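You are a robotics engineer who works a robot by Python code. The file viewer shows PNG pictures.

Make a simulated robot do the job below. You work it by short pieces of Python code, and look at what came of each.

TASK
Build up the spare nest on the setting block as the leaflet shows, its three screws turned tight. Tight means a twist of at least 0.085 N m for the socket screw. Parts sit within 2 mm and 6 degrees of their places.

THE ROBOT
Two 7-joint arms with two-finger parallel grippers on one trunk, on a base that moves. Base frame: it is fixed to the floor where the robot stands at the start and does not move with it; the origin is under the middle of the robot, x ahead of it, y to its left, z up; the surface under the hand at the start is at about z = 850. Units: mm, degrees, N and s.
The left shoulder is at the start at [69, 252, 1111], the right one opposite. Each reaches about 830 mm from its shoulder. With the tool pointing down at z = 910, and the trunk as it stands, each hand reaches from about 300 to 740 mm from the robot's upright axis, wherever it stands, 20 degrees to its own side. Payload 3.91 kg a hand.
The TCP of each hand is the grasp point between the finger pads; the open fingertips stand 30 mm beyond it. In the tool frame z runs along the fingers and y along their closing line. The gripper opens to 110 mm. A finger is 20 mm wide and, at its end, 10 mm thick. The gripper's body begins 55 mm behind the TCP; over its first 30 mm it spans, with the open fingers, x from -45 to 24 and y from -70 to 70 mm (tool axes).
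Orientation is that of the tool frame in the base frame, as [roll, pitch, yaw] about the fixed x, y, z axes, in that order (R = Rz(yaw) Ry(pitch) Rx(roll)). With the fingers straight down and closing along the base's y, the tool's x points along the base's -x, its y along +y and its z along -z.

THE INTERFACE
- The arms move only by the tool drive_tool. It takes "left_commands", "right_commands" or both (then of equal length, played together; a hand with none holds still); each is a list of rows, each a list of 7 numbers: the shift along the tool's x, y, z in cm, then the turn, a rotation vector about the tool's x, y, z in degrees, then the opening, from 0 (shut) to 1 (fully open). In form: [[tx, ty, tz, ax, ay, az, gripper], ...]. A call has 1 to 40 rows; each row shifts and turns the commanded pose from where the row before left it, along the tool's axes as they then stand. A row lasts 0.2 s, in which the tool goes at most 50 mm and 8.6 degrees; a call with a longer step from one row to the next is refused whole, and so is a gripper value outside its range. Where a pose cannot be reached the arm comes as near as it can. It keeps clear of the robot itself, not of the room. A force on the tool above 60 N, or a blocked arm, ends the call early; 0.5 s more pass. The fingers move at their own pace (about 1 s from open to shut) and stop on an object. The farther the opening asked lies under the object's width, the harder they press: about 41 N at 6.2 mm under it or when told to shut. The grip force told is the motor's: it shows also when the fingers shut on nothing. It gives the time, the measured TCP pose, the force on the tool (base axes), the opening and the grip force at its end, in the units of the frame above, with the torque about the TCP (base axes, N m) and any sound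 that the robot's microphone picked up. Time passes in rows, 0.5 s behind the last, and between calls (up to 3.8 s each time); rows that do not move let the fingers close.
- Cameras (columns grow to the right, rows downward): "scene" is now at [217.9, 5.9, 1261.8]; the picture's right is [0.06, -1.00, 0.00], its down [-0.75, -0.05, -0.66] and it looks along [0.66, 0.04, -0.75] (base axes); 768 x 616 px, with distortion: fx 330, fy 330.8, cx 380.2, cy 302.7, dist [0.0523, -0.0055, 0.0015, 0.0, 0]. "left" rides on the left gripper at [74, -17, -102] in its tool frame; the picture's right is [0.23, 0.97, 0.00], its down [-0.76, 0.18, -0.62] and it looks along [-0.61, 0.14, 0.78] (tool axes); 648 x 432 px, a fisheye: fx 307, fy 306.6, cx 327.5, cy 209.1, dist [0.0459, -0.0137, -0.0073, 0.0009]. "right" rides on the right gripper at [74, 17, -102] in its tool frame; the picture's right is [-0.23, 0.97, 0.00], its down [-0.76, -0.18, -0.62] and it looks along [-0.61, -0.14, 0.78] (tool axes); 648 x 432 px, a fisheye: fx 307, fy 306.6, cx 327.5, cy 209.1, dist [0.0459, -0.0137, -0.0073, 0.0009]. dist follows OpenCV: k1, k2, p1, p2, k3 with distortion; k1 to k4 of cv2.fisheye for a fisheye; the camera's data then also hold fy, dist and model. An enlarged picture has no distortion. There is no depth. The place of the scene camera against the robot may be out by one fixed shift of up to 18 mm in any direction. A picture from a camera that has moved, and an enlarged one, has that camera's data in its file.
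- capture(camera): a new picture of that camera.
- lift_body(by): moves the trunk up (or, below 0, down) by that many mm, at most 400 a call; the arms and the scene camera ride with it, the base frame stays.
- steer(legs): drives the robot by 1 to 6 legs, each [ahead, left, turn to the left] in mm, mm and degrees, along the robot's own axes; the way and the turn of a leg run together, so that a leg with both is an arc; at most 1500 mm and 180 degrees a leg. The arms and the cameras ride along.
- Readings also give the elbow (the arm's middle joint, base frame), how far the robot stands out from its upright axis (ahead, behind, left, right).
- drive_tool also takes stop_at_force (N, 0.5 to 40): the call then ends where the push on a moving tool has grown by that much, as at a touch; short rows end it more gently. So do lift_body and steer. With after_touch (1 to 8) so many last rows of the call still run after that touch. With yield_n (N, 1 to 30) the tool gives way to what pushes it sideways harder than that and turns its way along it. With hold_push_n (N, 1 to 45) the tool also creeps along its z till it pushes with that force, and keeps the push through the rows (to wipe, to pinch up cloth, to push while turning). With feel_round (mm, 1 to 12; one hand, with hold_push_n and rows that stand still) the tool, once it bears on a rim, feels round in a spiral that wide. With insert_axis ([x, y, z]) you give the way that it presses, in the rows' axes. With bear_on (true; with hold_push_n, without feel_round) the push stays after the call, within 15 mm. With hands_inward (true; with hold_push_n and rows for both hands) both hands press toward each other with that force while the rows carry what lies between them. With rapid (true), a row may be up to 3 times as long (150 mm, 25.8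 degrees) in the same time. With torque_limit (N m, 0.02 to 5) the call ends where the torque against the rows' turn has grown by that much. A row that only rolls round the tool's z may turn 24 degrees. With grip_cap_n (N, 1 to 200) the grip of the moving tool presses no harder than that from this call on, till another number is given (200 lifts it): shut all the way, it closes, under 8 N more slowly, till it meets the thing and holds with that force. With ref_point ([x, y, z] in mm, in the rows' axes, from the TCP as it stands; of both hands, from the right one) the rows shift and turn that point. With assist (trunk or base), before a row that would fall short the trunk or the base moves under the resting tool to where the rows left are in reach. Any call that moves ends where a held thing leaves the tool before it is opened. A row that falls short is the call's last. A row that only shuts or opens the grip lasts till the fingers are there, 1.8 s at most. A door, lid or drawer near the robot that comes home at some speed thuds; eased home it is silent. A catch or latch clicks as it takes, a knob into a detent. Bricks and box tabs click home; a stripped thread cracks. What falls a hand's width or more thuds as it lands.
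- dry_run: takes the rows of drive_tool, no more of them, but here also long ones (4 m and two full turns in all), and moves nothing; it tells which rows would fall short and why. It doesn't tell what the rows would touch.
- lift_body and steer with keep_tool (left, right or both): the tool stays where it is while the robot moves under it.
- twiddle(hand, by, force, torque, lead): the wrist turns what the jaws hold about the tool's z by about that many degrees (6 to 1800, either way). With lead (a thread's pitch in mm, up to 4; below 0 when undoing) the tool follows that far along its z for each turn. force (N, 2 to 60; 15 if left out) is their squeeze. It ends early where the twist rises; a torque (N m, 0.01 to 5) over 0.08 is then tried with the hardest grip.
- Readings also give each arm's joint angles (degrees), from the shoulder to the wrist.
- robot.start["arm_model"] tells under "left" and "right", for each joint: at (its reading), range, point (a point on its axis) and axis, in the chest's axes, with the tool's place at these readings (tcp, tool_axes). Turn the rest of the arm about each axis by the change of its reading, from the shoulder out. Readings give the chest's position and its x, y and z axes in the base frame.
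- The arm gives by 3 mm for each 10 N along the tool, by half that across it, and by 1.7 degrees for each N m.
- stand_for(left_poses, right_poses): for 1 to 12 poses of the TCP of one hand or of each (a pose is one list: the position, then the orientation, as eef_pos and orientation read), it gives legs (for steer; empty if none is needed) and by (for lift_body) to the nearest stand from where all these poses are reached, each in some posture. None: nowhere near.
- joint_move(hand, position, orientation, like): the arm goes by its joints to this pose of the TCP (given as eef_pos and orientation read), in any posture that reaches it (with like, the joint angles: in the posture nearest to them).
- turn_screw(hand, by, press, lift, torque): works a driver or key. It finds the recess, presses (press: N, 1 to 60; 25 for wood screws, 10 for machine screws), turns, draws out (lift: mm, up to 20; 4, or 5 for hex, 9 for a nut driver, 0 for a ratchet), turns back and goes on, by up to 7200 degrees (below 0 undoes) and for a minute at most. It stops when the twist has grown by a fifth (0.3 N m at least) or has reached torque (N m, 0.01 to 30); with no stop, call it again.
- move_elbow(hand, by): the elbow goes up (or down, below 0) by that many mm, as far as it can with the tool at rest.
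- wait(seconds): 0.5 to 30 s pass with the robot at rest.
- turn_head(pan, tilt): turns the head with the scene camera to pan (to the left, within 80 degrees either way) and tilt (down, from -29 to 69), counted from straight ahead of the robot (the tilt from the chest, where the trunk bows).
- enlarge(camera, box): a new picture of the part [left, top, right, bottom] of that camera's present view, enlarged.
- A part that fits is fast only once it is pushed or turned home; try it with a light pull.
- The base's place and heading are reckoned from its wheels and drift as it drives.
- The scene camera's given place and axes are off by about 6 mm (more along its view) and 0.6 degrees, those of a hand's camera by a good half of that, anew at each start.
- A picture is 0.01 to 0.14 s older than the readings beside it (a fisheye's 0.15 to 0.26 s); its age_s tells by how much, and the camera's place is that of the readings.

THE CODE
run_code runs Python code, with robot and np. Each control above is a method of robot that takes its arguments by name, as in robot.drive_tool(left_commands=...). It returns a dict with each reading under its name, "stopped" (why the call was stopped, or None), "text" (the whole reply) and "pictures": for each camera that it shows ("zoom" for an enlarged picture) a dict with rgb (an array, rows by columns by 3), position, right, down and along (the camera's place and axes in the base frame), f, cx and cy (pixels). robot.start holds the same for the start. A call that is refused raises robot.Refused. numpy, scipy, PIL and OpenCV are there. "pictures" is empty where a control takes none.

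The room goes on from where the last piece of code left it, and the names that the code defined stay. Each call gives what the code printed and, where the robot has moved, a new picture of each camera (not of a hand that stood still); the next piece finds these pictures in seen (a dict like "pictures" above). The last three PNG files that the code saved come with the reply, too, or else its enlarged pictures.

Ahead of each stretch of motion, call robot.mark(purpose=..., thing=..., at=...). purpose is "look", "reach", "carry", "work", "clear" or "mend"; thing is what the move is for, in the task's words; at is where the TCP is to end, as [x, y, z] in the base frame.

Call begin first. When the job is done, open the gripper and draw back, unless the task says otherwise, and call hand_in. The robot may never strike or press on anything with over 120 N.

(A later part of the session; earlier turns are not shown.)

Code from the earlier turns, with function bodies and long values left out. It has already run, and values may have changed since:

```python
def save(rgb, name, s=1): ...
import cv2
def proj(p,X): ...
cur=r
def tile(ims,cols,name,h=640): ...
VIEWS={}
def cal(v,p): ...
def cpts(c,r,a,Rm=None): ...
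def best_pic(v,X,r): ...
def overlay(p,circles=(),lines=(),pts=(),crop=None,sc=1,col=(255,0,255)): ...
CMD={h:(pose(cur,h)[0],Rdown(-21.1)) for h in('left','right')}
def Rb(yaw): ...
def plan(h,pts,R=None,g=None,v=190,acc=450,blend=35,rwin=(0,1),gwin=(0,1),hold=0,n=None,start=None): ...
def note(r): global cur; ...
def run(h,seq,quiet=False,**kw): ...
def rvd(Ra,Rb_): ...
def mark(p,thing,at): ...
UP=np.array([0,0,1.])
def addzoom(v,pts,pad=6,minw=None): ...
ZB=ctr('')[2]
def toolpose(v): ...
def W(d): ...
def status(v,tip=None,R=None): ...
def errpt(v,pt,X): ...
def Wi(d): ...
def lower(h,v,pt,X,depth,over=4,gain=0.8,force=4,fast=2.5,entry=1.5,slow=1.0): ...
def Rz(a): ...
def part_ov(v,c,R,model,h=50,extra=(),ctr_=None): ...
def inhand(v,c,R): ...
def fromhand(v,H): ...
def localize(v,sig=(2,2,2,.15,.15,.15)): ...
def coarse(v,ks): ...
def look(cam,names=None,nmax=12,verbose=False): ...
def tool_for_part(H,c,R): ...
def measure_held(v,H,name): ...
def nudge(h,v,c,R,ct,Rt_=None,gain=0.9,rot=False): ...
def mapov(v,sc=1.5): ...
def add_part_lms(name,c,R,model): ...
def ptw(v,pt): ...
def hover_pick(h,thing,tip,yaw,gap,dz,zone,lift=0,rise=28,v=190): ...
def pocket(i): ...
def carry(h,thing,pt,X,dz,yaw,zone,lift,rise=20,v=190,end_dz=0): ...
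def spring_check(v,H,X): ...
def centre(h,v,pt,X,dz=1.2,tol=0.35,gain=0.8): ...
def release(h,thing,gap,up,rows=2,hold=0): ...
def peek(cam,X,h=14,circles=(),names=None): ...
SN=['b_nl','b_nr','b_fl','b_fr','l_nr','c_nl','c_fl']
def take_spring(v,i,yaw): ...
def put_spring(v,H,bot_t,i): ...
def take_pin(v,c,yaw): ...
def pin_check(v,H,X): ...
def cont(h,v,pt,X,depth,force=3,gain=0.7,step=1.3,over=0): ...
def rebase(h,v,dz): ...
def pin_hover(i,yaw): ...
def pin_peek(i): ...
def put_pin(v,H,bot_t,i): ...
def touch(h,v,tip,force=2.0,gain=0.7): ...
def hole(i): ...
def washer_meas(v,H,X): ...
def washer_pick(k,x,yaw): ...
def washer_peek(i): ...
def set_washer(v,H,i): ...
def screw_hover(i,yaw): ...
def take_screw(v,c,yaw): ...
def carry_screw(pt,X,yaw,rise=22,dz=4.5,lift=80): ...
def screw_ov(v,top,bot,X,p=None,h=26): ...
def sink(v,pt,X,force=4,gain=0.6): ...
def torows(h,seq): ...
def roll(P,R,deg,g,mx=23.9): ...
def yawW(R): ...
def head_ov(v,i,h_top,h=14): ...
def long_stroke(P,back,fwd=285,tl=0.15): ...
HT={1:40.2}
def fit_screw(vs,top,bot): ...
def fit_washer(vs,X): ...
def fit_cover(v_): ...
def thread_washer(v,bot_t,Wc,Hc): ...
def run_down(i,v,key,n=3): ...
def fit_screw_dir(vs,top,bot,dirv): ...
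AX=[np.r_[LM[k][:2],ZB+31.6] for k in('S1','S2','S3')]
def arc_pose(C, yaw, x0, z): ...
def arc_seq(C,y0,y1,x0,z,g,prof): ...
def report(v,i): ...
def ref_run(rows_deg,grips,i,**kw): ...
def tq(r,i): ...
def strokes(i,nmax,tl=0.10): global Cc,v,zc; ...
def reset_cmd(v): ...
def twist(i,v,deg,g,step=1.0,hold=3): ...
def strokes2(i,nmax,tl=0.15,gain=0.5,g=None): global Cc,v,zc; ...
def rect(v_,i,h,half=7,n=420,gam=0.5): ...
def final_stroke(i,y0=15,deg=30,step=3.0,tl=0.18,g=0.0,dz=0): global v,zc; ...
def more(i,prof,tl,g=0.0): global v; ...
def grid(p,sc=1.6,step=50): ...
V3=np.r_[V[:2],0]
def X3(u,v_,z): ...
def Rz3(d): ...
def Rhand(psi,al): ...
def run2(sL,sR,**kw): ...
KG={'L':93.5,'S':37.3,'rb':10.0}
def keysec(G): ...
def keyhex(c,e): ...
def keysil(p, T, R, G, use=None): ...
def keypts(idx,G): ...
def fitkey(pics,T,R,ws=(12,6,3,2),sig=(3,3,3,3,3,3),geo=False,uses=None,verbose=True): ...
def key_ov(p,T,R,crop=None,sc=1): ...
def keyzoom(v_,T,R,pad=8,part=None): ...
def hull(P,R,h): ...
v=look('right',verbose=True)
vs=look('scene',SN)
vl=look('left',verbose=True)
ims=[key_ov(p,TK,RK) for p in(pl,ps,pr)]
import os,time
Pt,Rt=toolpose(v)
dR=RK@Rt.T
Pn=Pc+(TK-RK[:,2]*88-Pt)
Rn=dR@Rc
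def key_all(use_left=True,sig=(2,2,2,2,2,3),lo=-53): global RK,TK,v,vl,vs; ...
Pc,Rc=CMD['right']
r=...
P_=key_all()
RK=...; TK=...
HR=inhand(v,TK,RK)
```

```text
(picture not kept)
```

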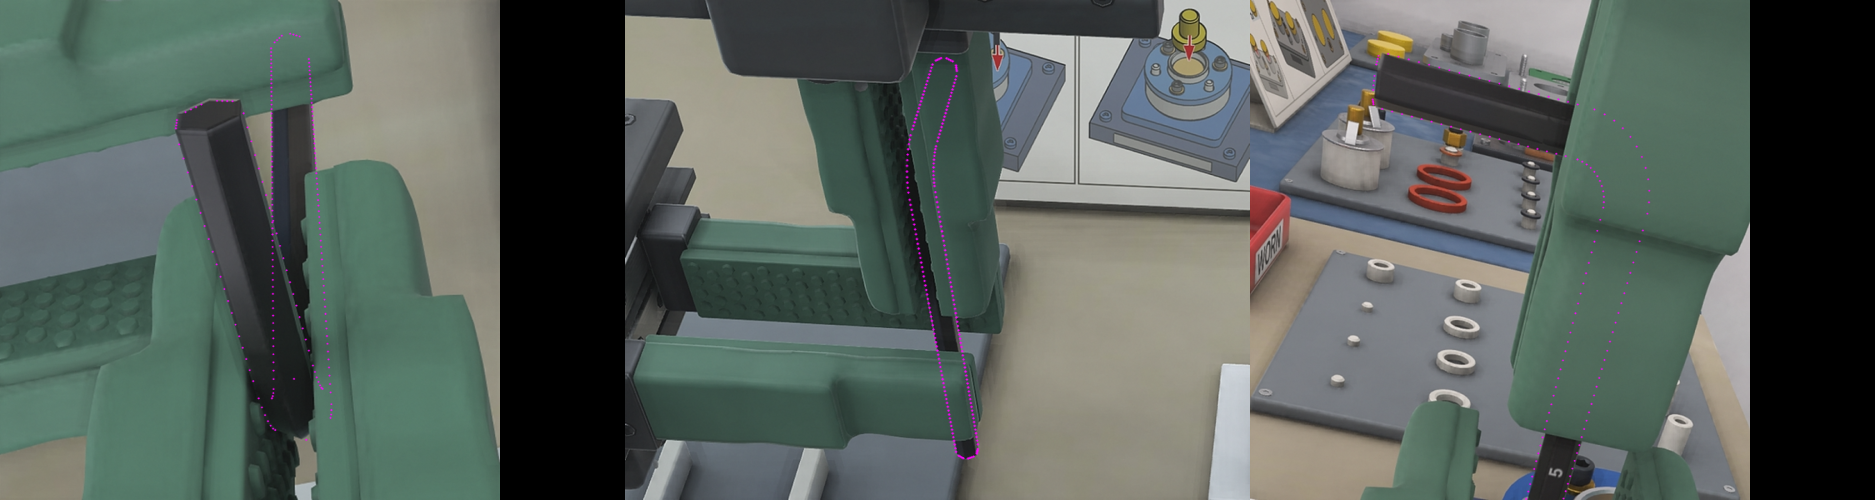

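```python
KT=np.array([0.4,0.0,87.5]);HANDR=(CMD['right'][0].copy(),CMD['right'][1].copy())
def top(i): return np.r_[AX[i][:2],ZB+HT[i]]
HT[2]=37.45
Pc,Rc=CMD['right'];Rt=toolpose(v)[1];dRc=Rc@Rt.T      # cmd = dRc @ true
R=dRc@Rb(-153);P=top(2)+UP*3.5-Rb(-153)@KT-Wi([.5,.2,.3])
mark('carry','hex key',P-UP*6)
r=run('right',plan('right',[Pc-V3*40,P+UP*20,P],R,blend=22,v=150,hold=2,rwin=(.25,.9)),quiet=True)
v=look('right');status(v);errpt(v,KT,top(2));vs=look('scene',SN);vl=look('left')
def tipviews(i,cams=('r','s','l')):
    out=[]
    for c,v_ in(('r',v),('s',vs),('l',vl)):
        if c in cams: out.append(cal(v_,addzoom(v_,np.r_[cpts(top(i)-UP*4,9,np.arange(8)*np.pi/4),[top(i)+UP*22]],pad=4,minw=45)))
    return out
def tip_ov(p,i,T,R):
    im=np.asarray(p['rgb']).astype(np.uint8).copy();im=(np.clip(im/200.,0,1)**.6*255).astype(np.uint8)
    idx,N=keysil(p,T,R,KG,lambda c,nm:c[2]>-30)
    for X,col in((T+keypts(idx,KG)@R.T,(255,0,255)),(cpts(top(i)-UP*.25,4.9,np.arange(40)*np.pi/20),(0,255,0))):
        for q in proj(p,X): cv2.circle(im,(int(q[0]*16),int(q[1]*16)),18,col,-1,cv2.LINE_AA,4)
    return im
TK,RK=fromhand(v,HR);P_=tipviews(2)
tile([tip_ov(p,2,TK,RK) for p in P_],3,'t.png',520)
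```

```text
tip uvz [-30.7   -0.47 977.08] true-cmd [ 0.11 -0.23  0.42] [0.21 0.06 0.04] 
   point error uvz [-0.25  0.    3.62] tilt [0.21 0.06]
at 455 s; pictures: scene, right, a.png, t.png
```

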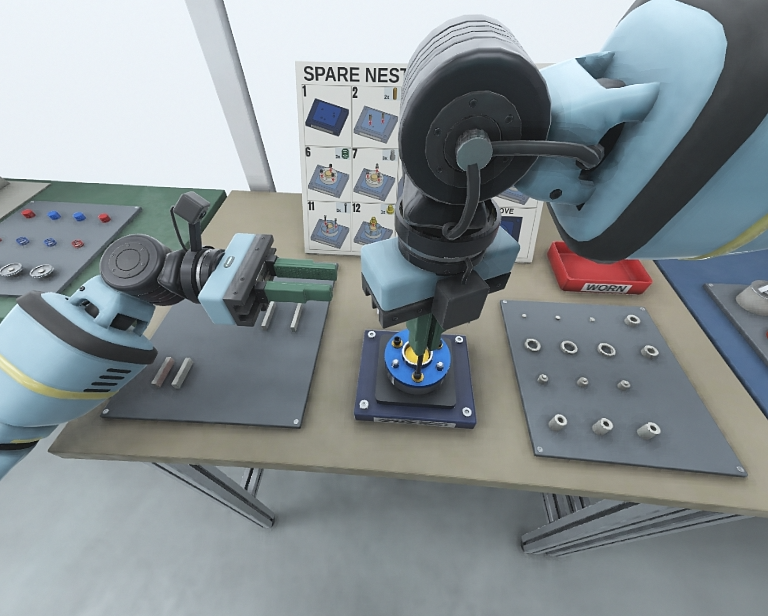

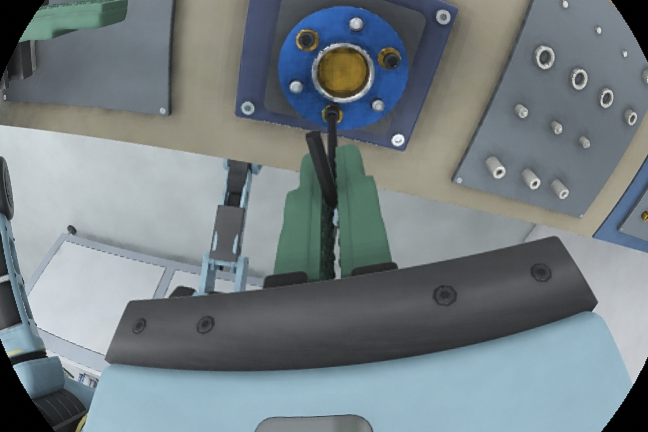

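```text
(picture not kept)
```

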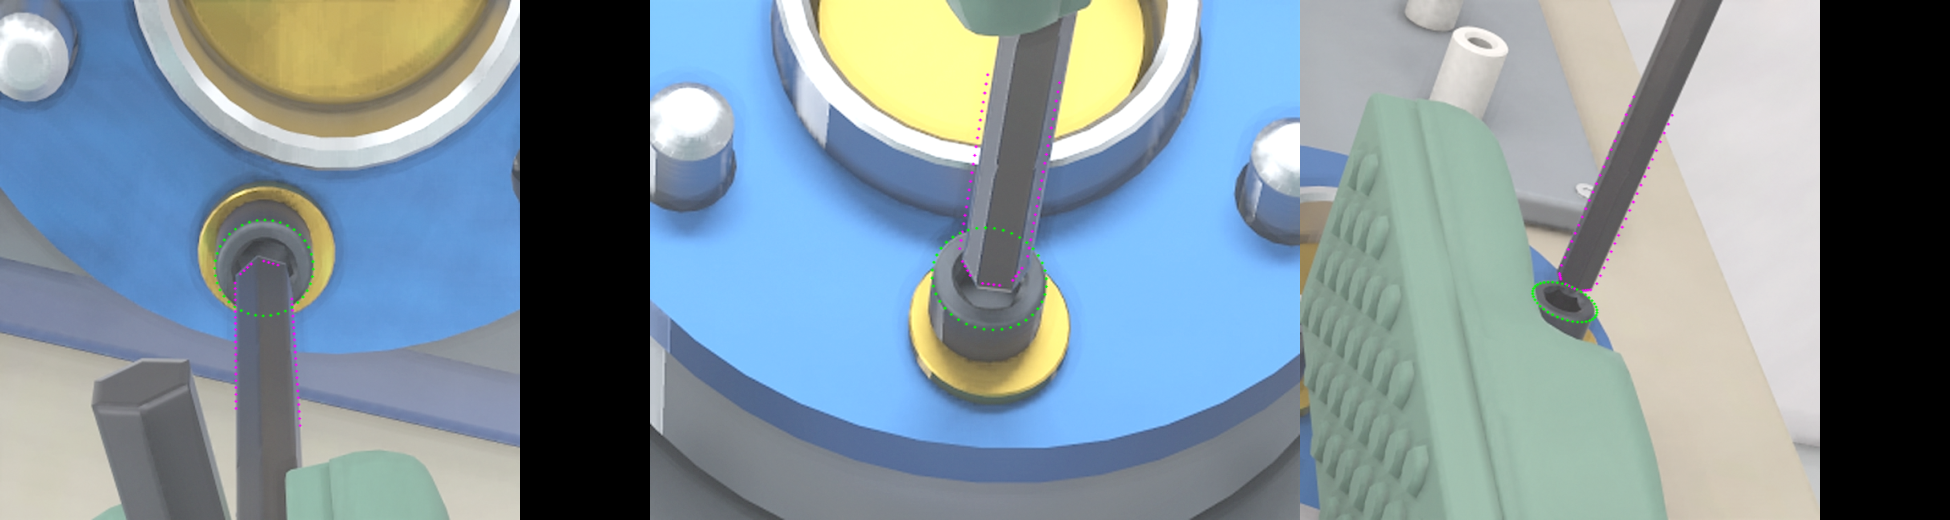

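```python
def fit_tip(P_,T,R,sig=(1,1,1,.2,.2,.5),lo=-30,hi=0.1):
    return fitkey(P_,T,R,sig=sig,uses=[lambda c,nm:lo<c[2]<hi]*len(P_),ws=(6,3,2))
TK,RK=fit_tip(P_,TK,RK);HR=inhand(v,TK,RK);KT=HR[0].copy();print(KT,W(TK-top(2)))
tile([tip_ov(p,2,TK,RK) for p in P_],3,'b.png',500)
if np.hypot(*W(TK-top(2))[:2])<0.9:
    mark('work','third socket screw',top(2)+UP*(87.5-3.5))
    v=lower('right',v,KT,top(2),depth=3.5,over=2.5,force=4,fast=1.5,entry=1.5,slow=0.8)
    vs=look('scene',SN);vl=look('left');TK,RK=fromhand(v,HR);P_=tipviews(2)
    tile([tip_ov(p,2,TK,RK) for p in P_],3,'t.png',500)
```

```text
key tip [-30.14  -0.11 919.46] t [-0.  0. -1.] b [ 0.89  0.45 -0.  ] inl 0.43 x [ 0.13  0.05  0.22 -0.16 -0.07  0.15] 
[ 0.45  0.15 87.63] [-0.14 -0.11  3.49]
stopped: stopped in row 7 (right hand): the force F [-1.2, 0.2, 0.8] gap 4.4 []
   tip uvz [-30.45  -0.33 972.93] true-cmd [ 0.28 -0.15  0.42] [ 0.14  0.12 -0.04] 
   point error uvz [ 0.05 -0.05 -0.67] tilt [0.14 0.12]
at 457 s; pictures: scene, right, b.png, a.png, t.png
```

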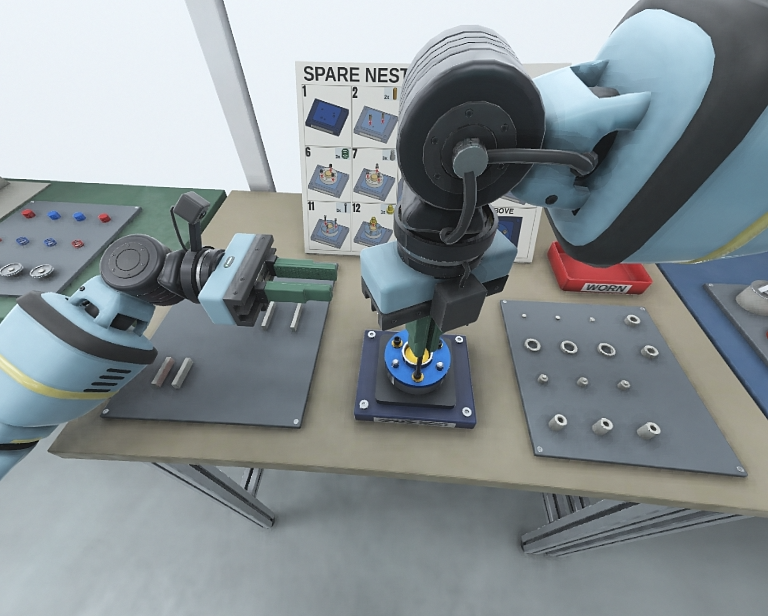

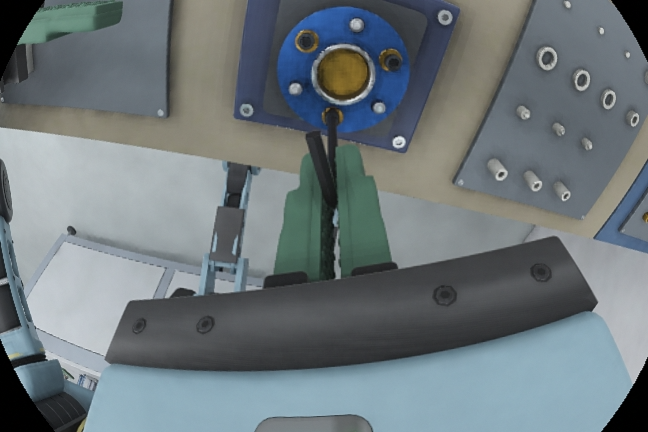

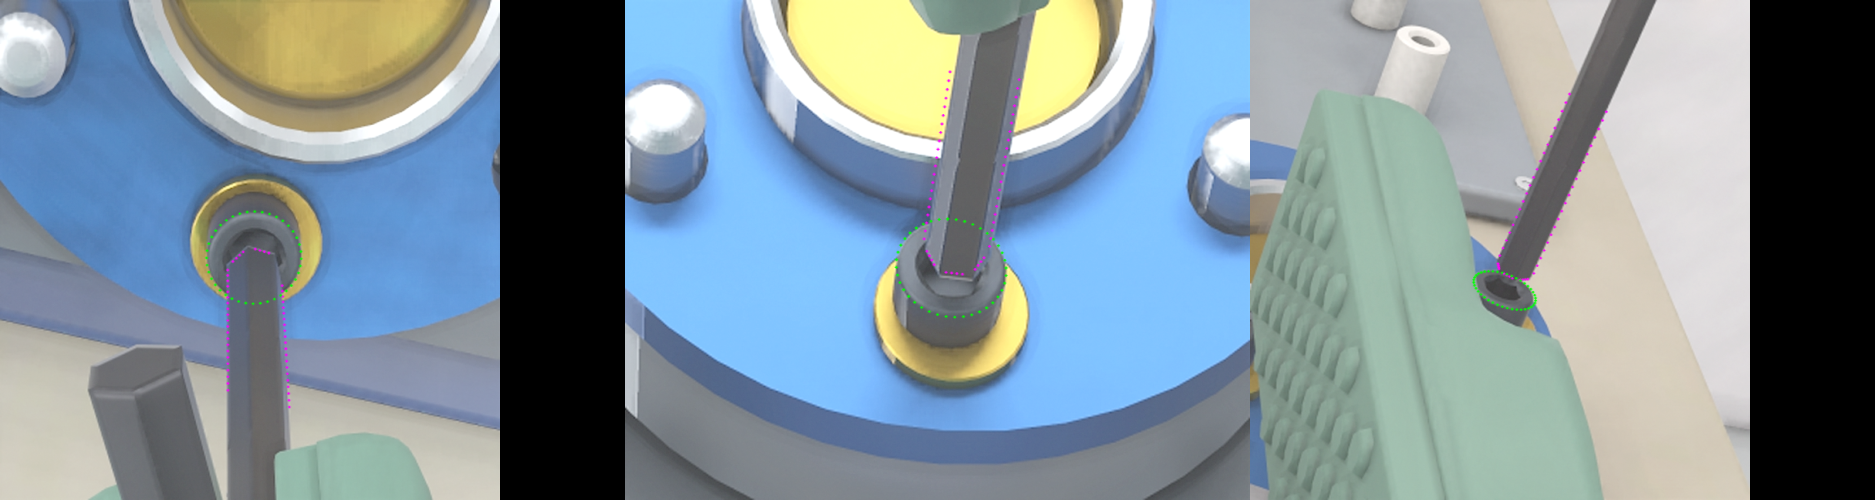

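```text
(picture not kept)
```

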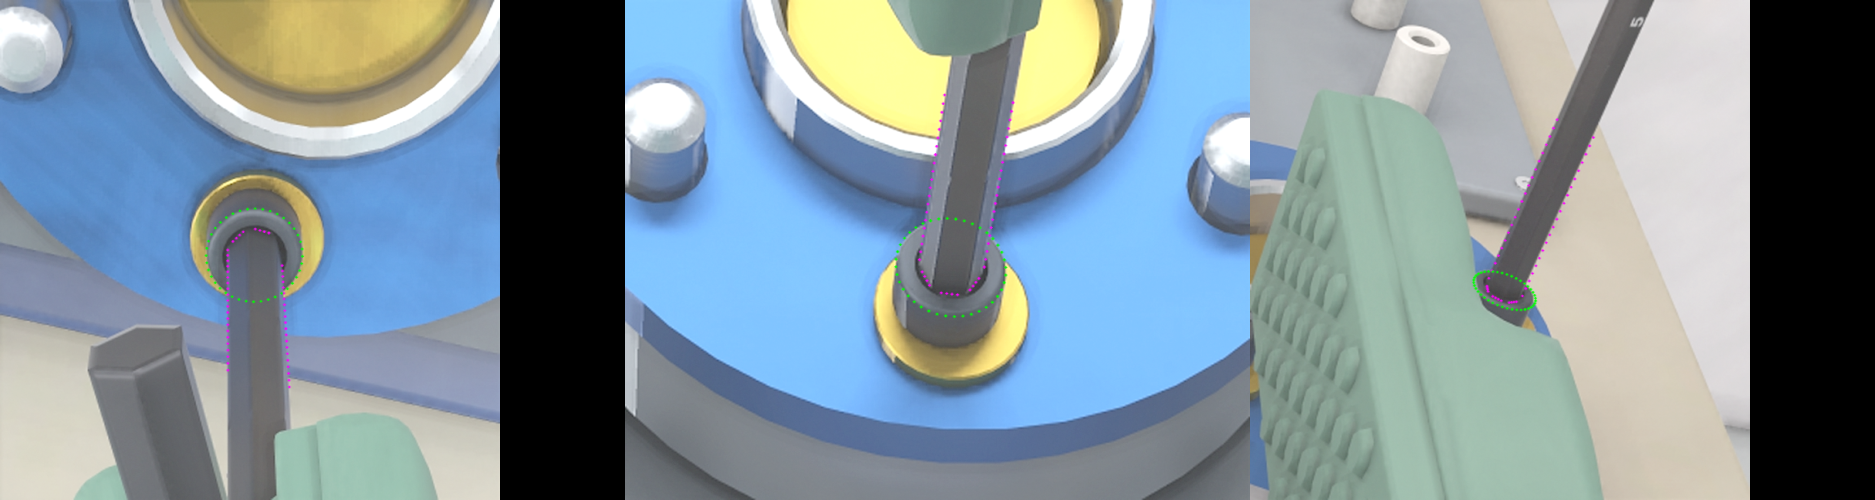

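```python
def keystate(i,show_=True,cams=('r','s','l')):
    global v,vs,vl,TK,RK,P_
    v=look('right');TK,RK=fromhand(v,HR);e=W(TK-top(i))
    print('   yaw %.1f tip-top %s tilt %s F %s T %s q7 %.0f'%(yawW(toolpose(v)[1]),e,W(np.degrees(np.cross([0,0,-1],RK[:,2])))[:2],cur['right_contact_force'],cur['right_ft_torque'],cur['right_joint angles'][6]),[cur[x] for x in cur if 'sound' in x])
    if show_:
        vs=look('scene',SN);vl=look('left');P_=tipviews(i,cams);tile([tip_ov(p,i,TK,RK) for p in P_],3,'t.png',500)
    return e
def rolls(degs): return [[0,0,0,0,0,float(d),0] for d in degs]
r=robot.drive_tool(right_commands=rolls([0,0,1.5,1.5,0]),hold_push_n=8);note(r);print(r['stopped'],[ (k,r[k]) for k in r if k.startswith('right') is False and k not in('pictures','text') and not k.startswith('left')][:12])
e=keystate(2)
```

```text
None [('stopped', None), ('t', 458.2), ('trunk travel left (down, up)', [-375.0, 139.0]), ('robot x, y, heading', [180.9, 259.9, -21.1]), ('stands out', [553.0, 300.0, 518.0, 394.0]), ('chest position', [230.3, 243.3, 1120.8]), ('chest axes', [[0.8166, -0.3147, -0.4839], [0.3596, 0.9331, 0.0001], [0.4515, -0.1741, 0.8751]]), ('head pan, tilt', [3.6, 48.6])]
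   yaw -155.9 tip-top [ 0.15  0.06 -0.68] tilt [-0.1   0.29] F [-1.6, -0.1, 8.0] T [-0.02, 0.11, 0.0] q7 66 []
at 458 s; pictures: scene, left, a.png, t.png
```

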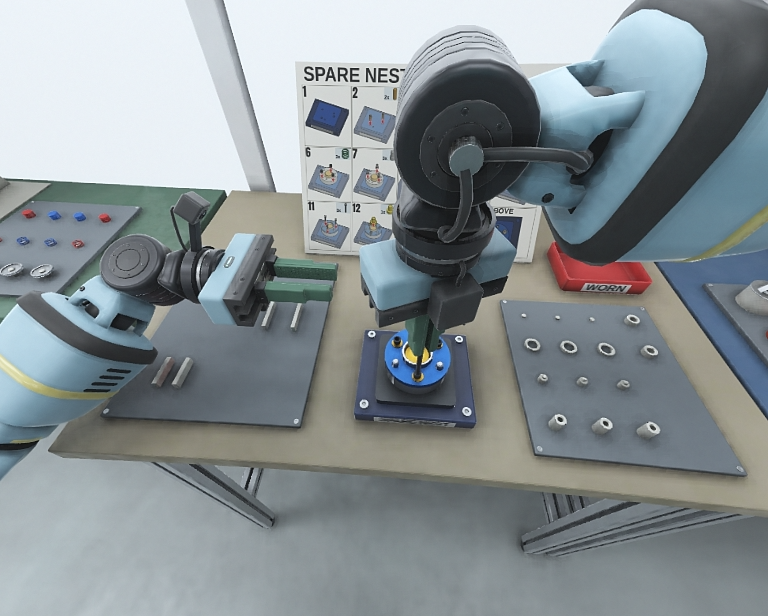

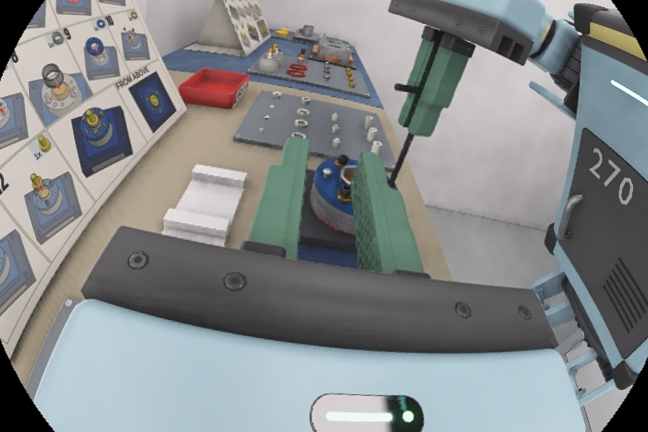

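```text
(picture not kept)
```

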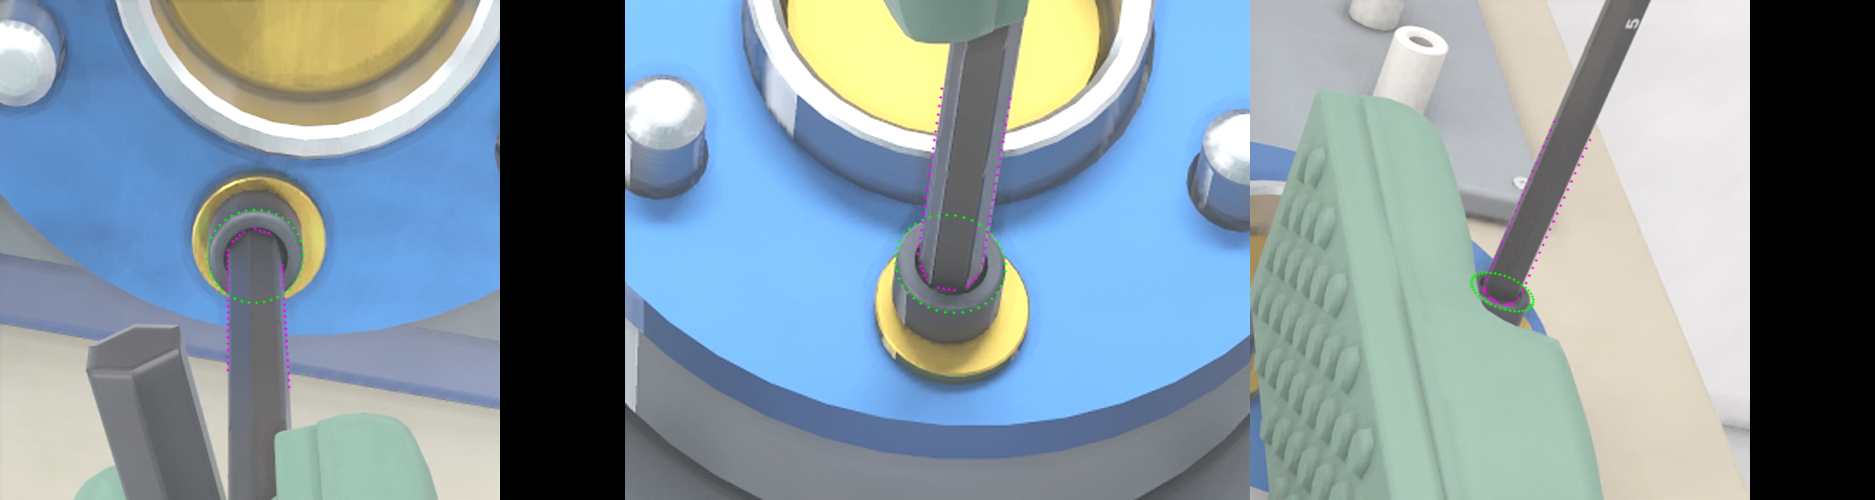

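```python
r=robot.drive_tool(right_commands=rolls([-2,-2,-1.5,-1.5,-1.5,-1.5,0]),hold_push_n=8,torque_limit=0.1);note(r);print(r['stopped'])
e=keystate(2)
```

```text
None
   yaw -146.7 tip-top [ 0.27  0.15 -0.67] tilt [-0.13  0.32] F [-1.2, -1.5, 9.0] T [-0.08, 0.07, -0.02] q7 57 []
at 460 s; pictures: scene, right, a.png, t.png
```

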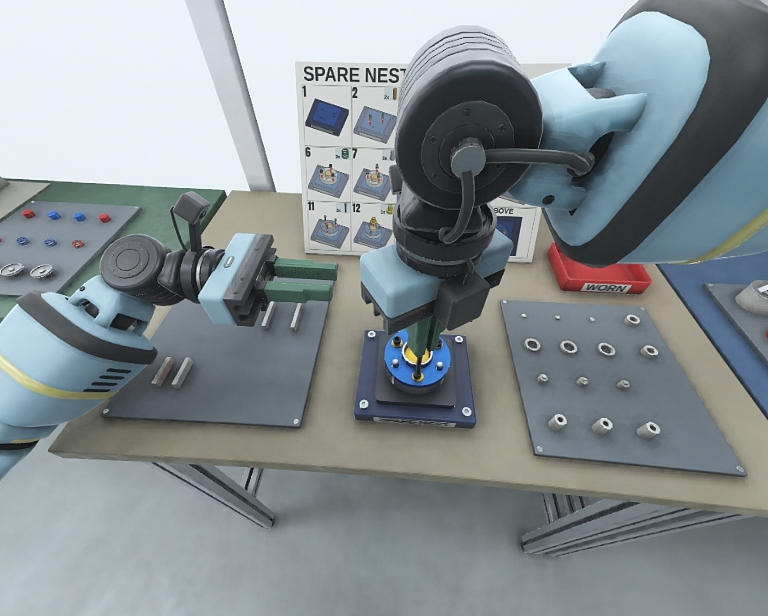

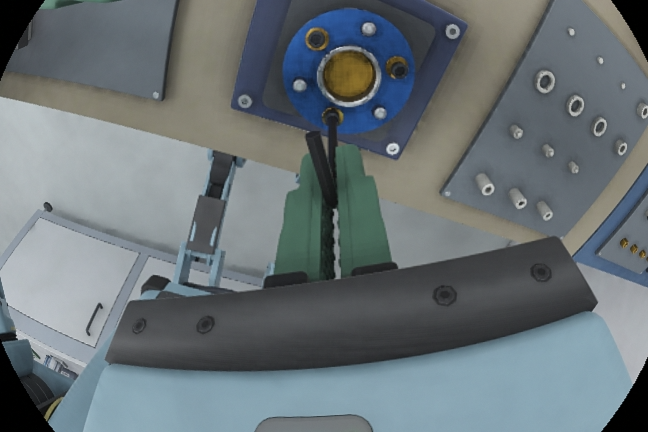

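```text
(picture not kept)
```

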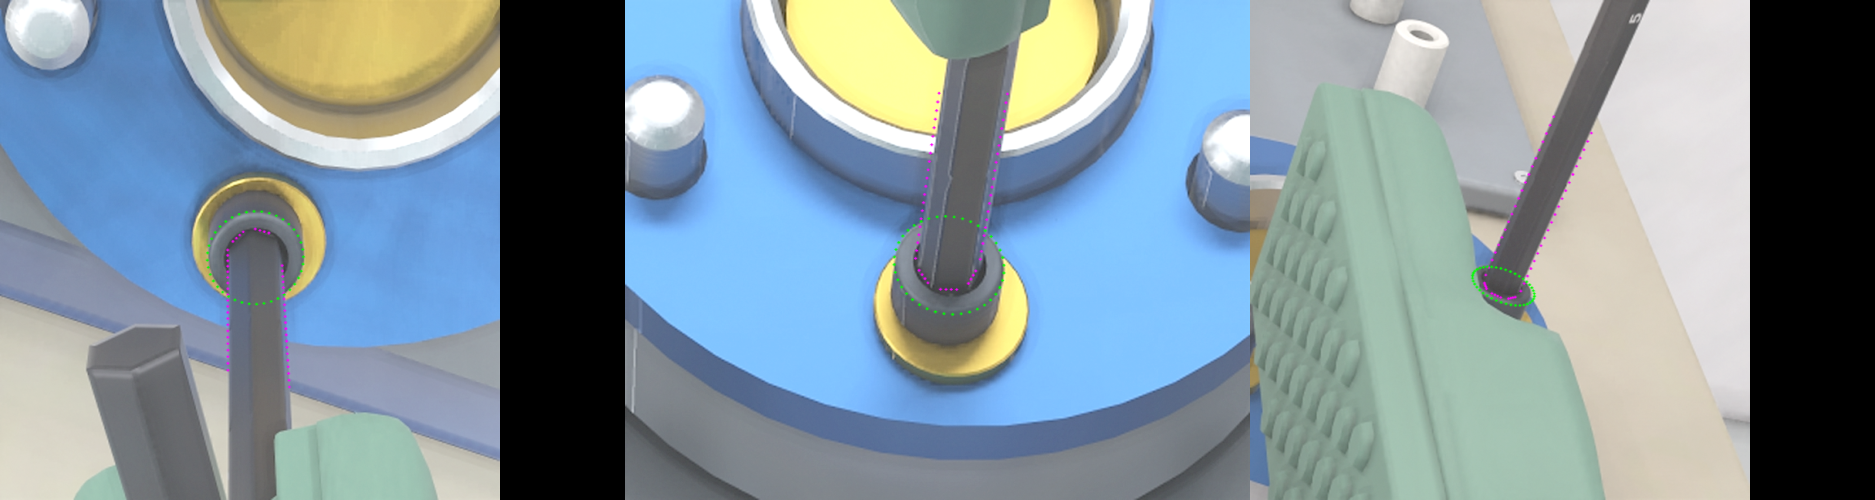

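```python
def big(p,X,h=8,gam=.5,top_=150.):
    im=overlay(p,crop=(X,h));return (np.clip(im/top_,0,1)**gam*255).astype(np.uint8)
vr_=[k for k in list(VIEWS) if k[0]=='r'][-3:];vs_=[k for k in list(VIEWS) if k[0]=='s'][-3:];print(vr_,vs_,[len(VIEWS[k]['pics']) for k in vr_+vs_])
ims=[]
for k in vr_+vs_:
    p=best_pic(k,top(2),6);ims.append(big(p,top(2)-UP*1.5))
tile(ims,3,'t.png',600)
```

```text
['r198', 'r201', 'r204'] ['s199', 's202', 's205'] [1, 10, 10, 8, 8, 8]
at 460 s; pictures: t.png
```

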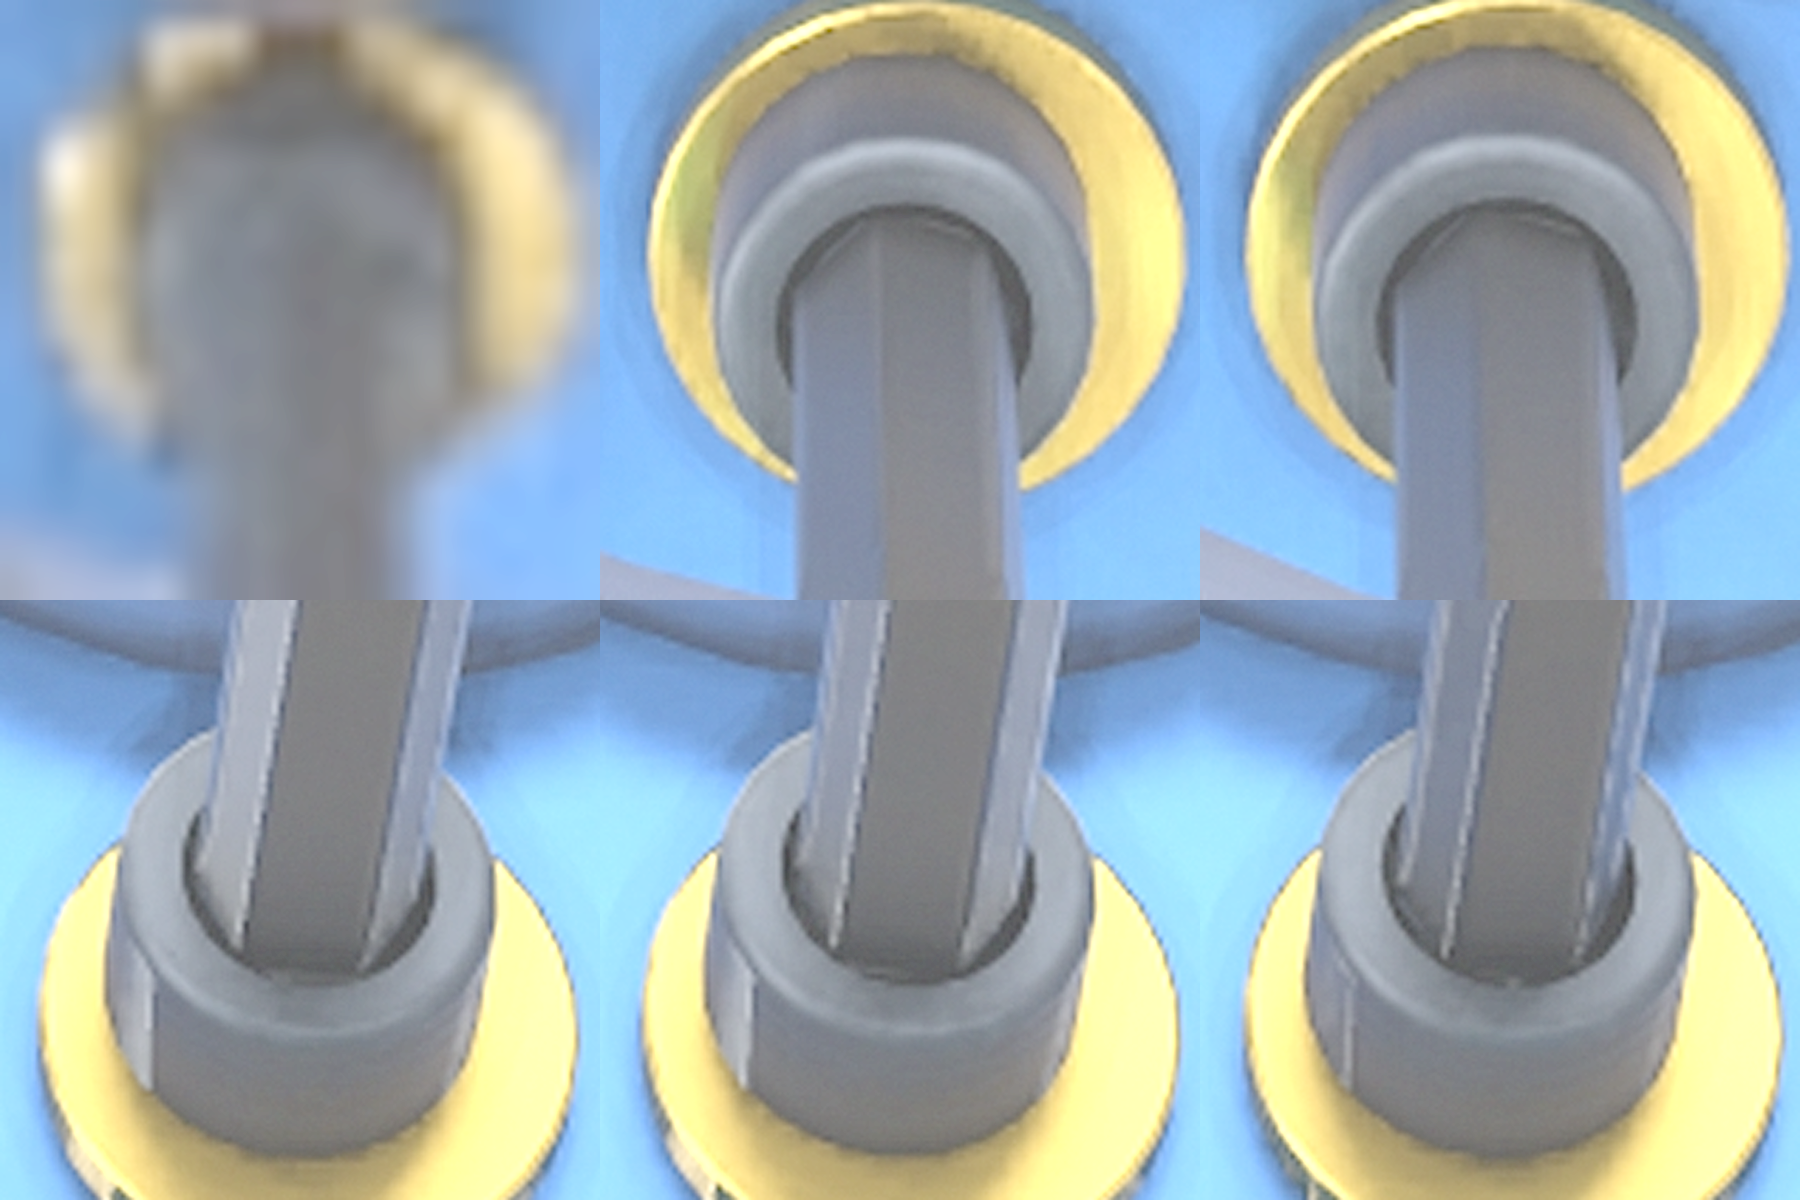

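```python
reset_cmd(v);Pc,Rc=CMD['right']
# the 9 N push is taken up by about 2.7 mm of give
P=Pc+UP*(4.5+2.5)-Wi([.3,.3,0])
mark('work','third socket screw',top(2)+UP*(87.5-3.5))
r=run('right',plan('right',[P],Rc,v=30,acc=150,hold=1),quiet=True)
e=keystate(2,False)
if 2.5<e[2]<10 and np.hypot(*e[:2])<1.8:
    r=robot.turn_screw(hand='right',by=150,press=10,lift=5,torque=0.25);note(r);print(r['text'])
    e=keystate(2)
```

```text
yaw -146.5 tip-top [0.14 0.37 0.9 ] tilt [0.21 0.3 ] F [-0.2, 0.2, 0.7] T [0.0, 0.02, -0.01] q7 57 []
at 461 s; pictures: scene, right, left, a.png
```

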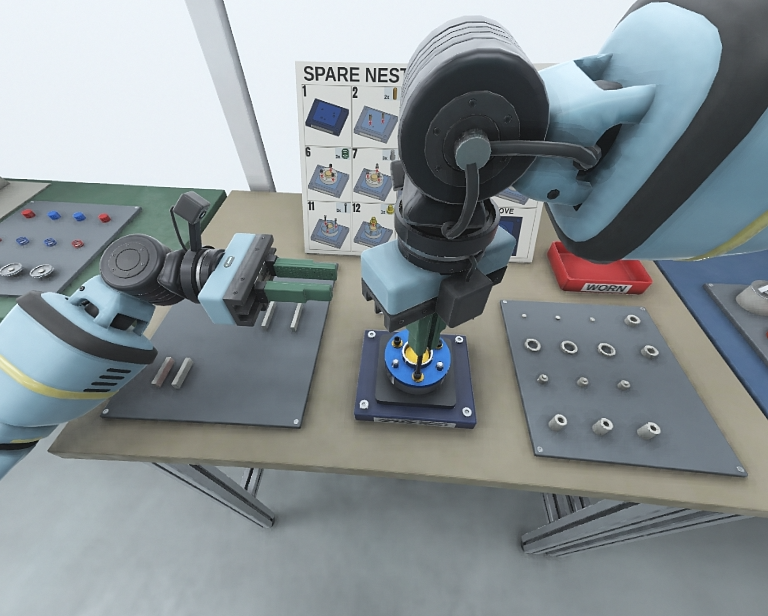

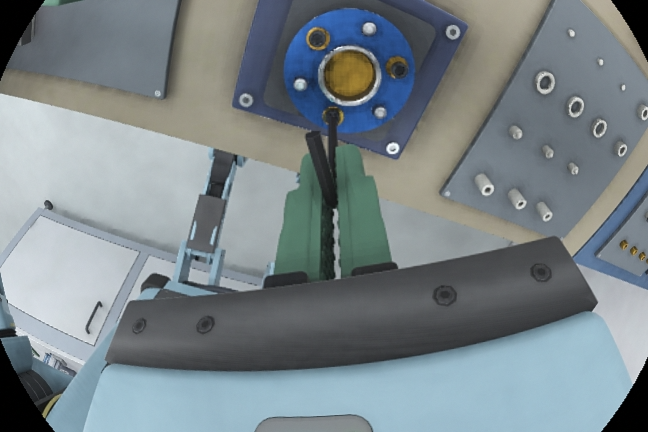

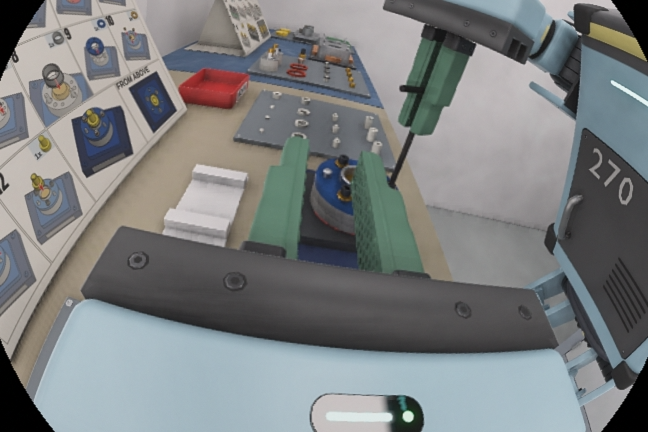

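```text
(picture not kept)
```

```python
reset_cmd(v);Pc,Rc=CMD['right']
r=run('right',plan('right',[Pc+UP*3.2-Wi([.1,.3,0])],Rc,v=30,acc=150,hold=1),quiet=True)
e=keystate(2,False)
if 2.5<e[2]<10 and np.hypot(*e[:2])<1.8:
    r=robot.turn_screw(hand='right',by=150,press=10,lift=5,torque=0.25);note(r);print(r['text'])
    e=keystate(2)
```

```text
yaw -146.5 tip-top [0.2  0.11 5.01] tilt [0.21 0.26] F [-0.6, -1.0, -0.5] T [-0.01, 0.01, -0.02] q7 57 []
t: 485.7
left_eef_pos: [682.9, 179.1, 985.4]
left_orientation: [161.0, -89.9, -92.8]
left_contact_force: [0.2, -0.3, -0.1]
left_ft_torque: [0.01, -0.01, 0.0]
left_finger_gap: 24.0
left_finger_force: 0.1
left_joint angles: [62.5, 36.7, -30.2, 102.5, 125.8, -59.2, 115.2]
left_elbow: [568.4, 583.9, 892.9]
right_eef_pos: [561.7, 81.5, 1001.4]
right_orientation: [179.0, -0.1, 109.4]
right_contact_force: [-0.1, 0.3, 0.0]
right_ft_torque: [-0.02, 0.01, 0.1]
right_finger_gap: 4.5
right_finger_force: 40.6
right_joint angles: [125.0, 20.1, -81.8, 109.6, -82.0, 97.0, -40.2]
right_elbow: [421.8, -196.2, 1143.6]
trunk travel left (down, up): [-373.0, 141.0]
robot x, y, heading: [180.9, 259.9, -21.1]
stands out: [553.0, 300.0, 519.0, 398.0]
chest position: [229.9, 242.8, 1118.1]
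chest axes: [[0.815, -0.3141, -0.4869], [0.3597, 0.9331, 0.0], [0.4543, -0.1751, 0.8735]]
head pan, tilt: [3.6, 48.6]
turned: 19.0
stopped: the twist has grown
   yaw -48.9 tip-top [ 0.31  0.63 -3.38] tilt [ 0.5 -0.8] F [-0.1, 0.3, 0.0] T [-0.02, 0.01, 0.1] q7 -40 []
at 486 s; pictures: scene, right, a.png, t.png
```

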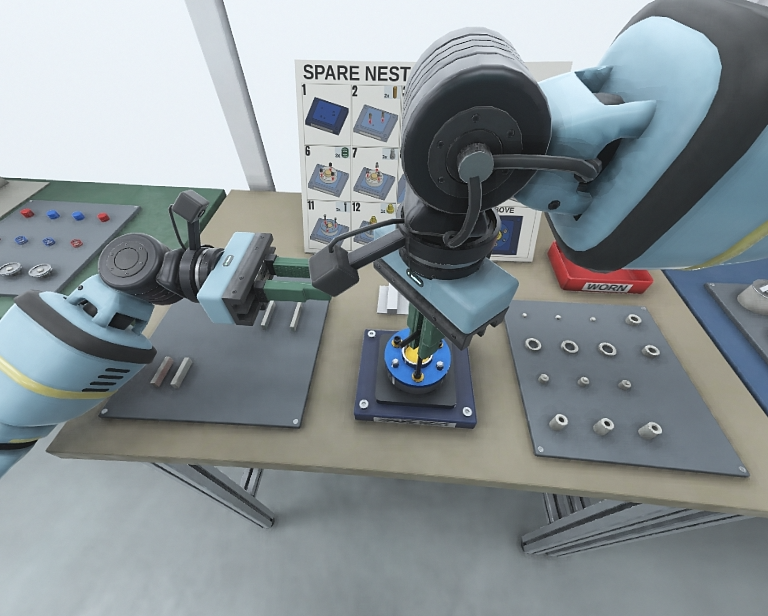

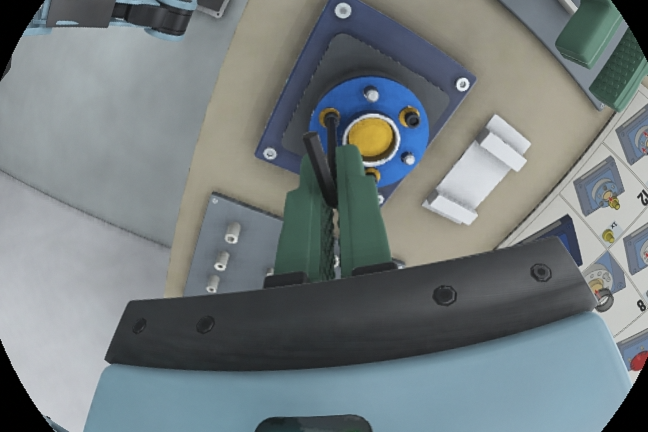

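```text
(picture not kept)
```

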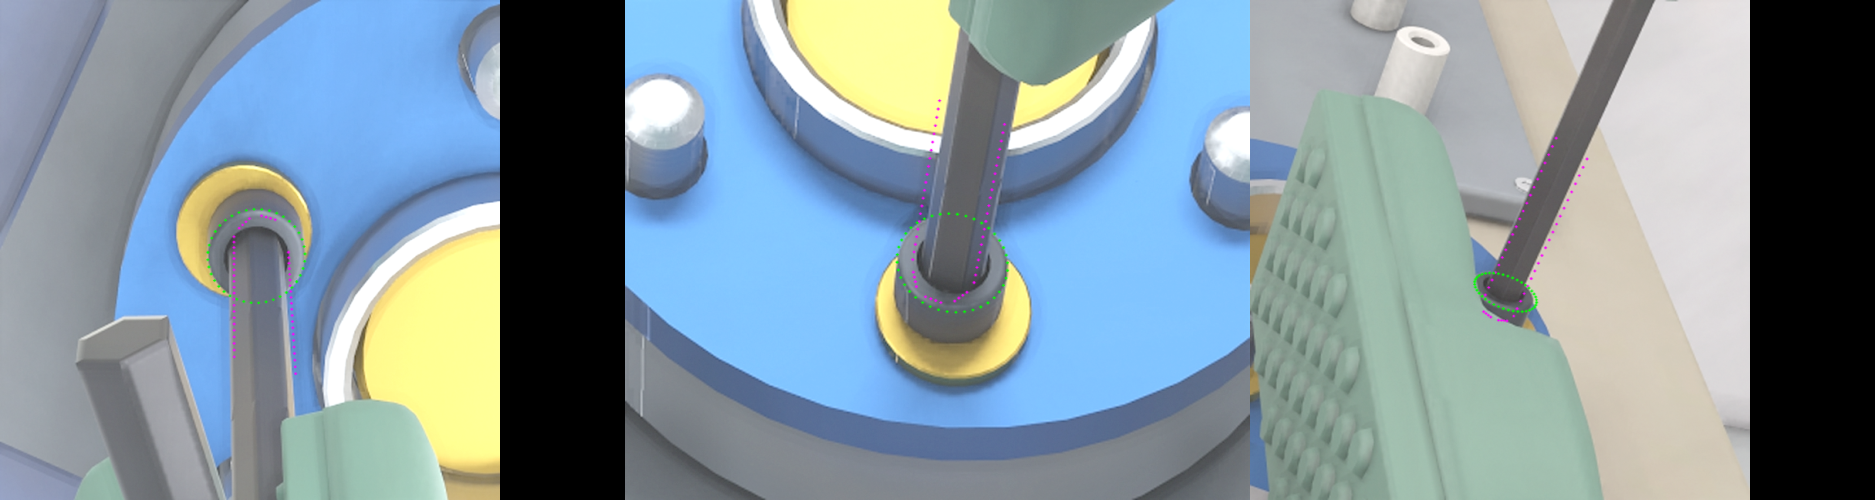

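```python
r=robot.drive_tool(right_commands=rolls([1.5,1.5,1,1,0,0]),torque_limit=0.13);note(r);print(r['stopped'],r['right_ft_torque'],r.get('right_mean force'),r['right_finger_gap'],r['right_finger_force'])
e=keystate(2)
```

```text
stopped in row 3 (right hand): the torque grew by the amount asked; the commanded pose is now the measured one [-0.01, 0.02, 0.09] None 4.5 41.2
   yaw -50.4 tip-top [ 0.45  0.62 -3.35] tilt [ 0.4  -0.51] F [-0.8, -1.2, 0.1] T [-0.01, 0.02, 0.09] q7 -39 []
at 487 s; pictures: scene, left, a.png, t.png
```

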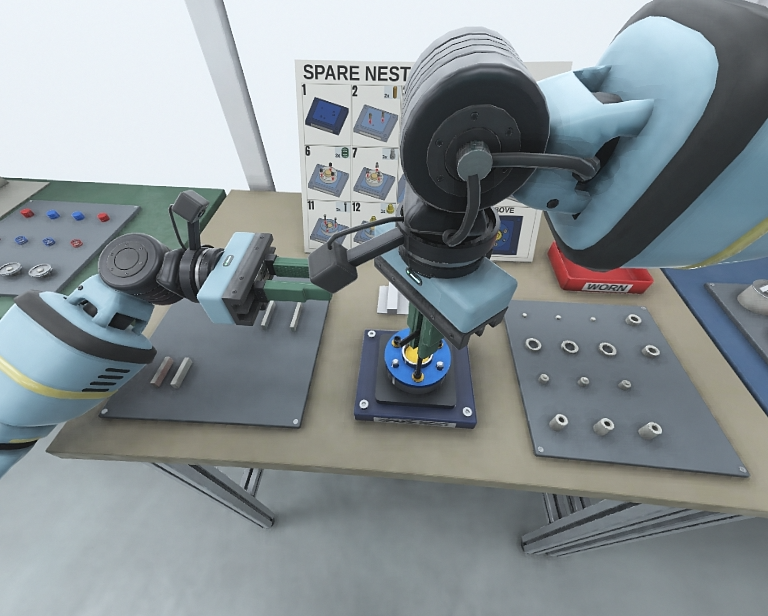

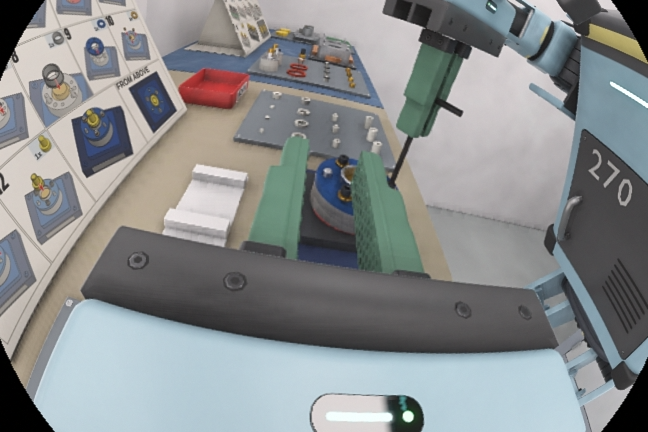

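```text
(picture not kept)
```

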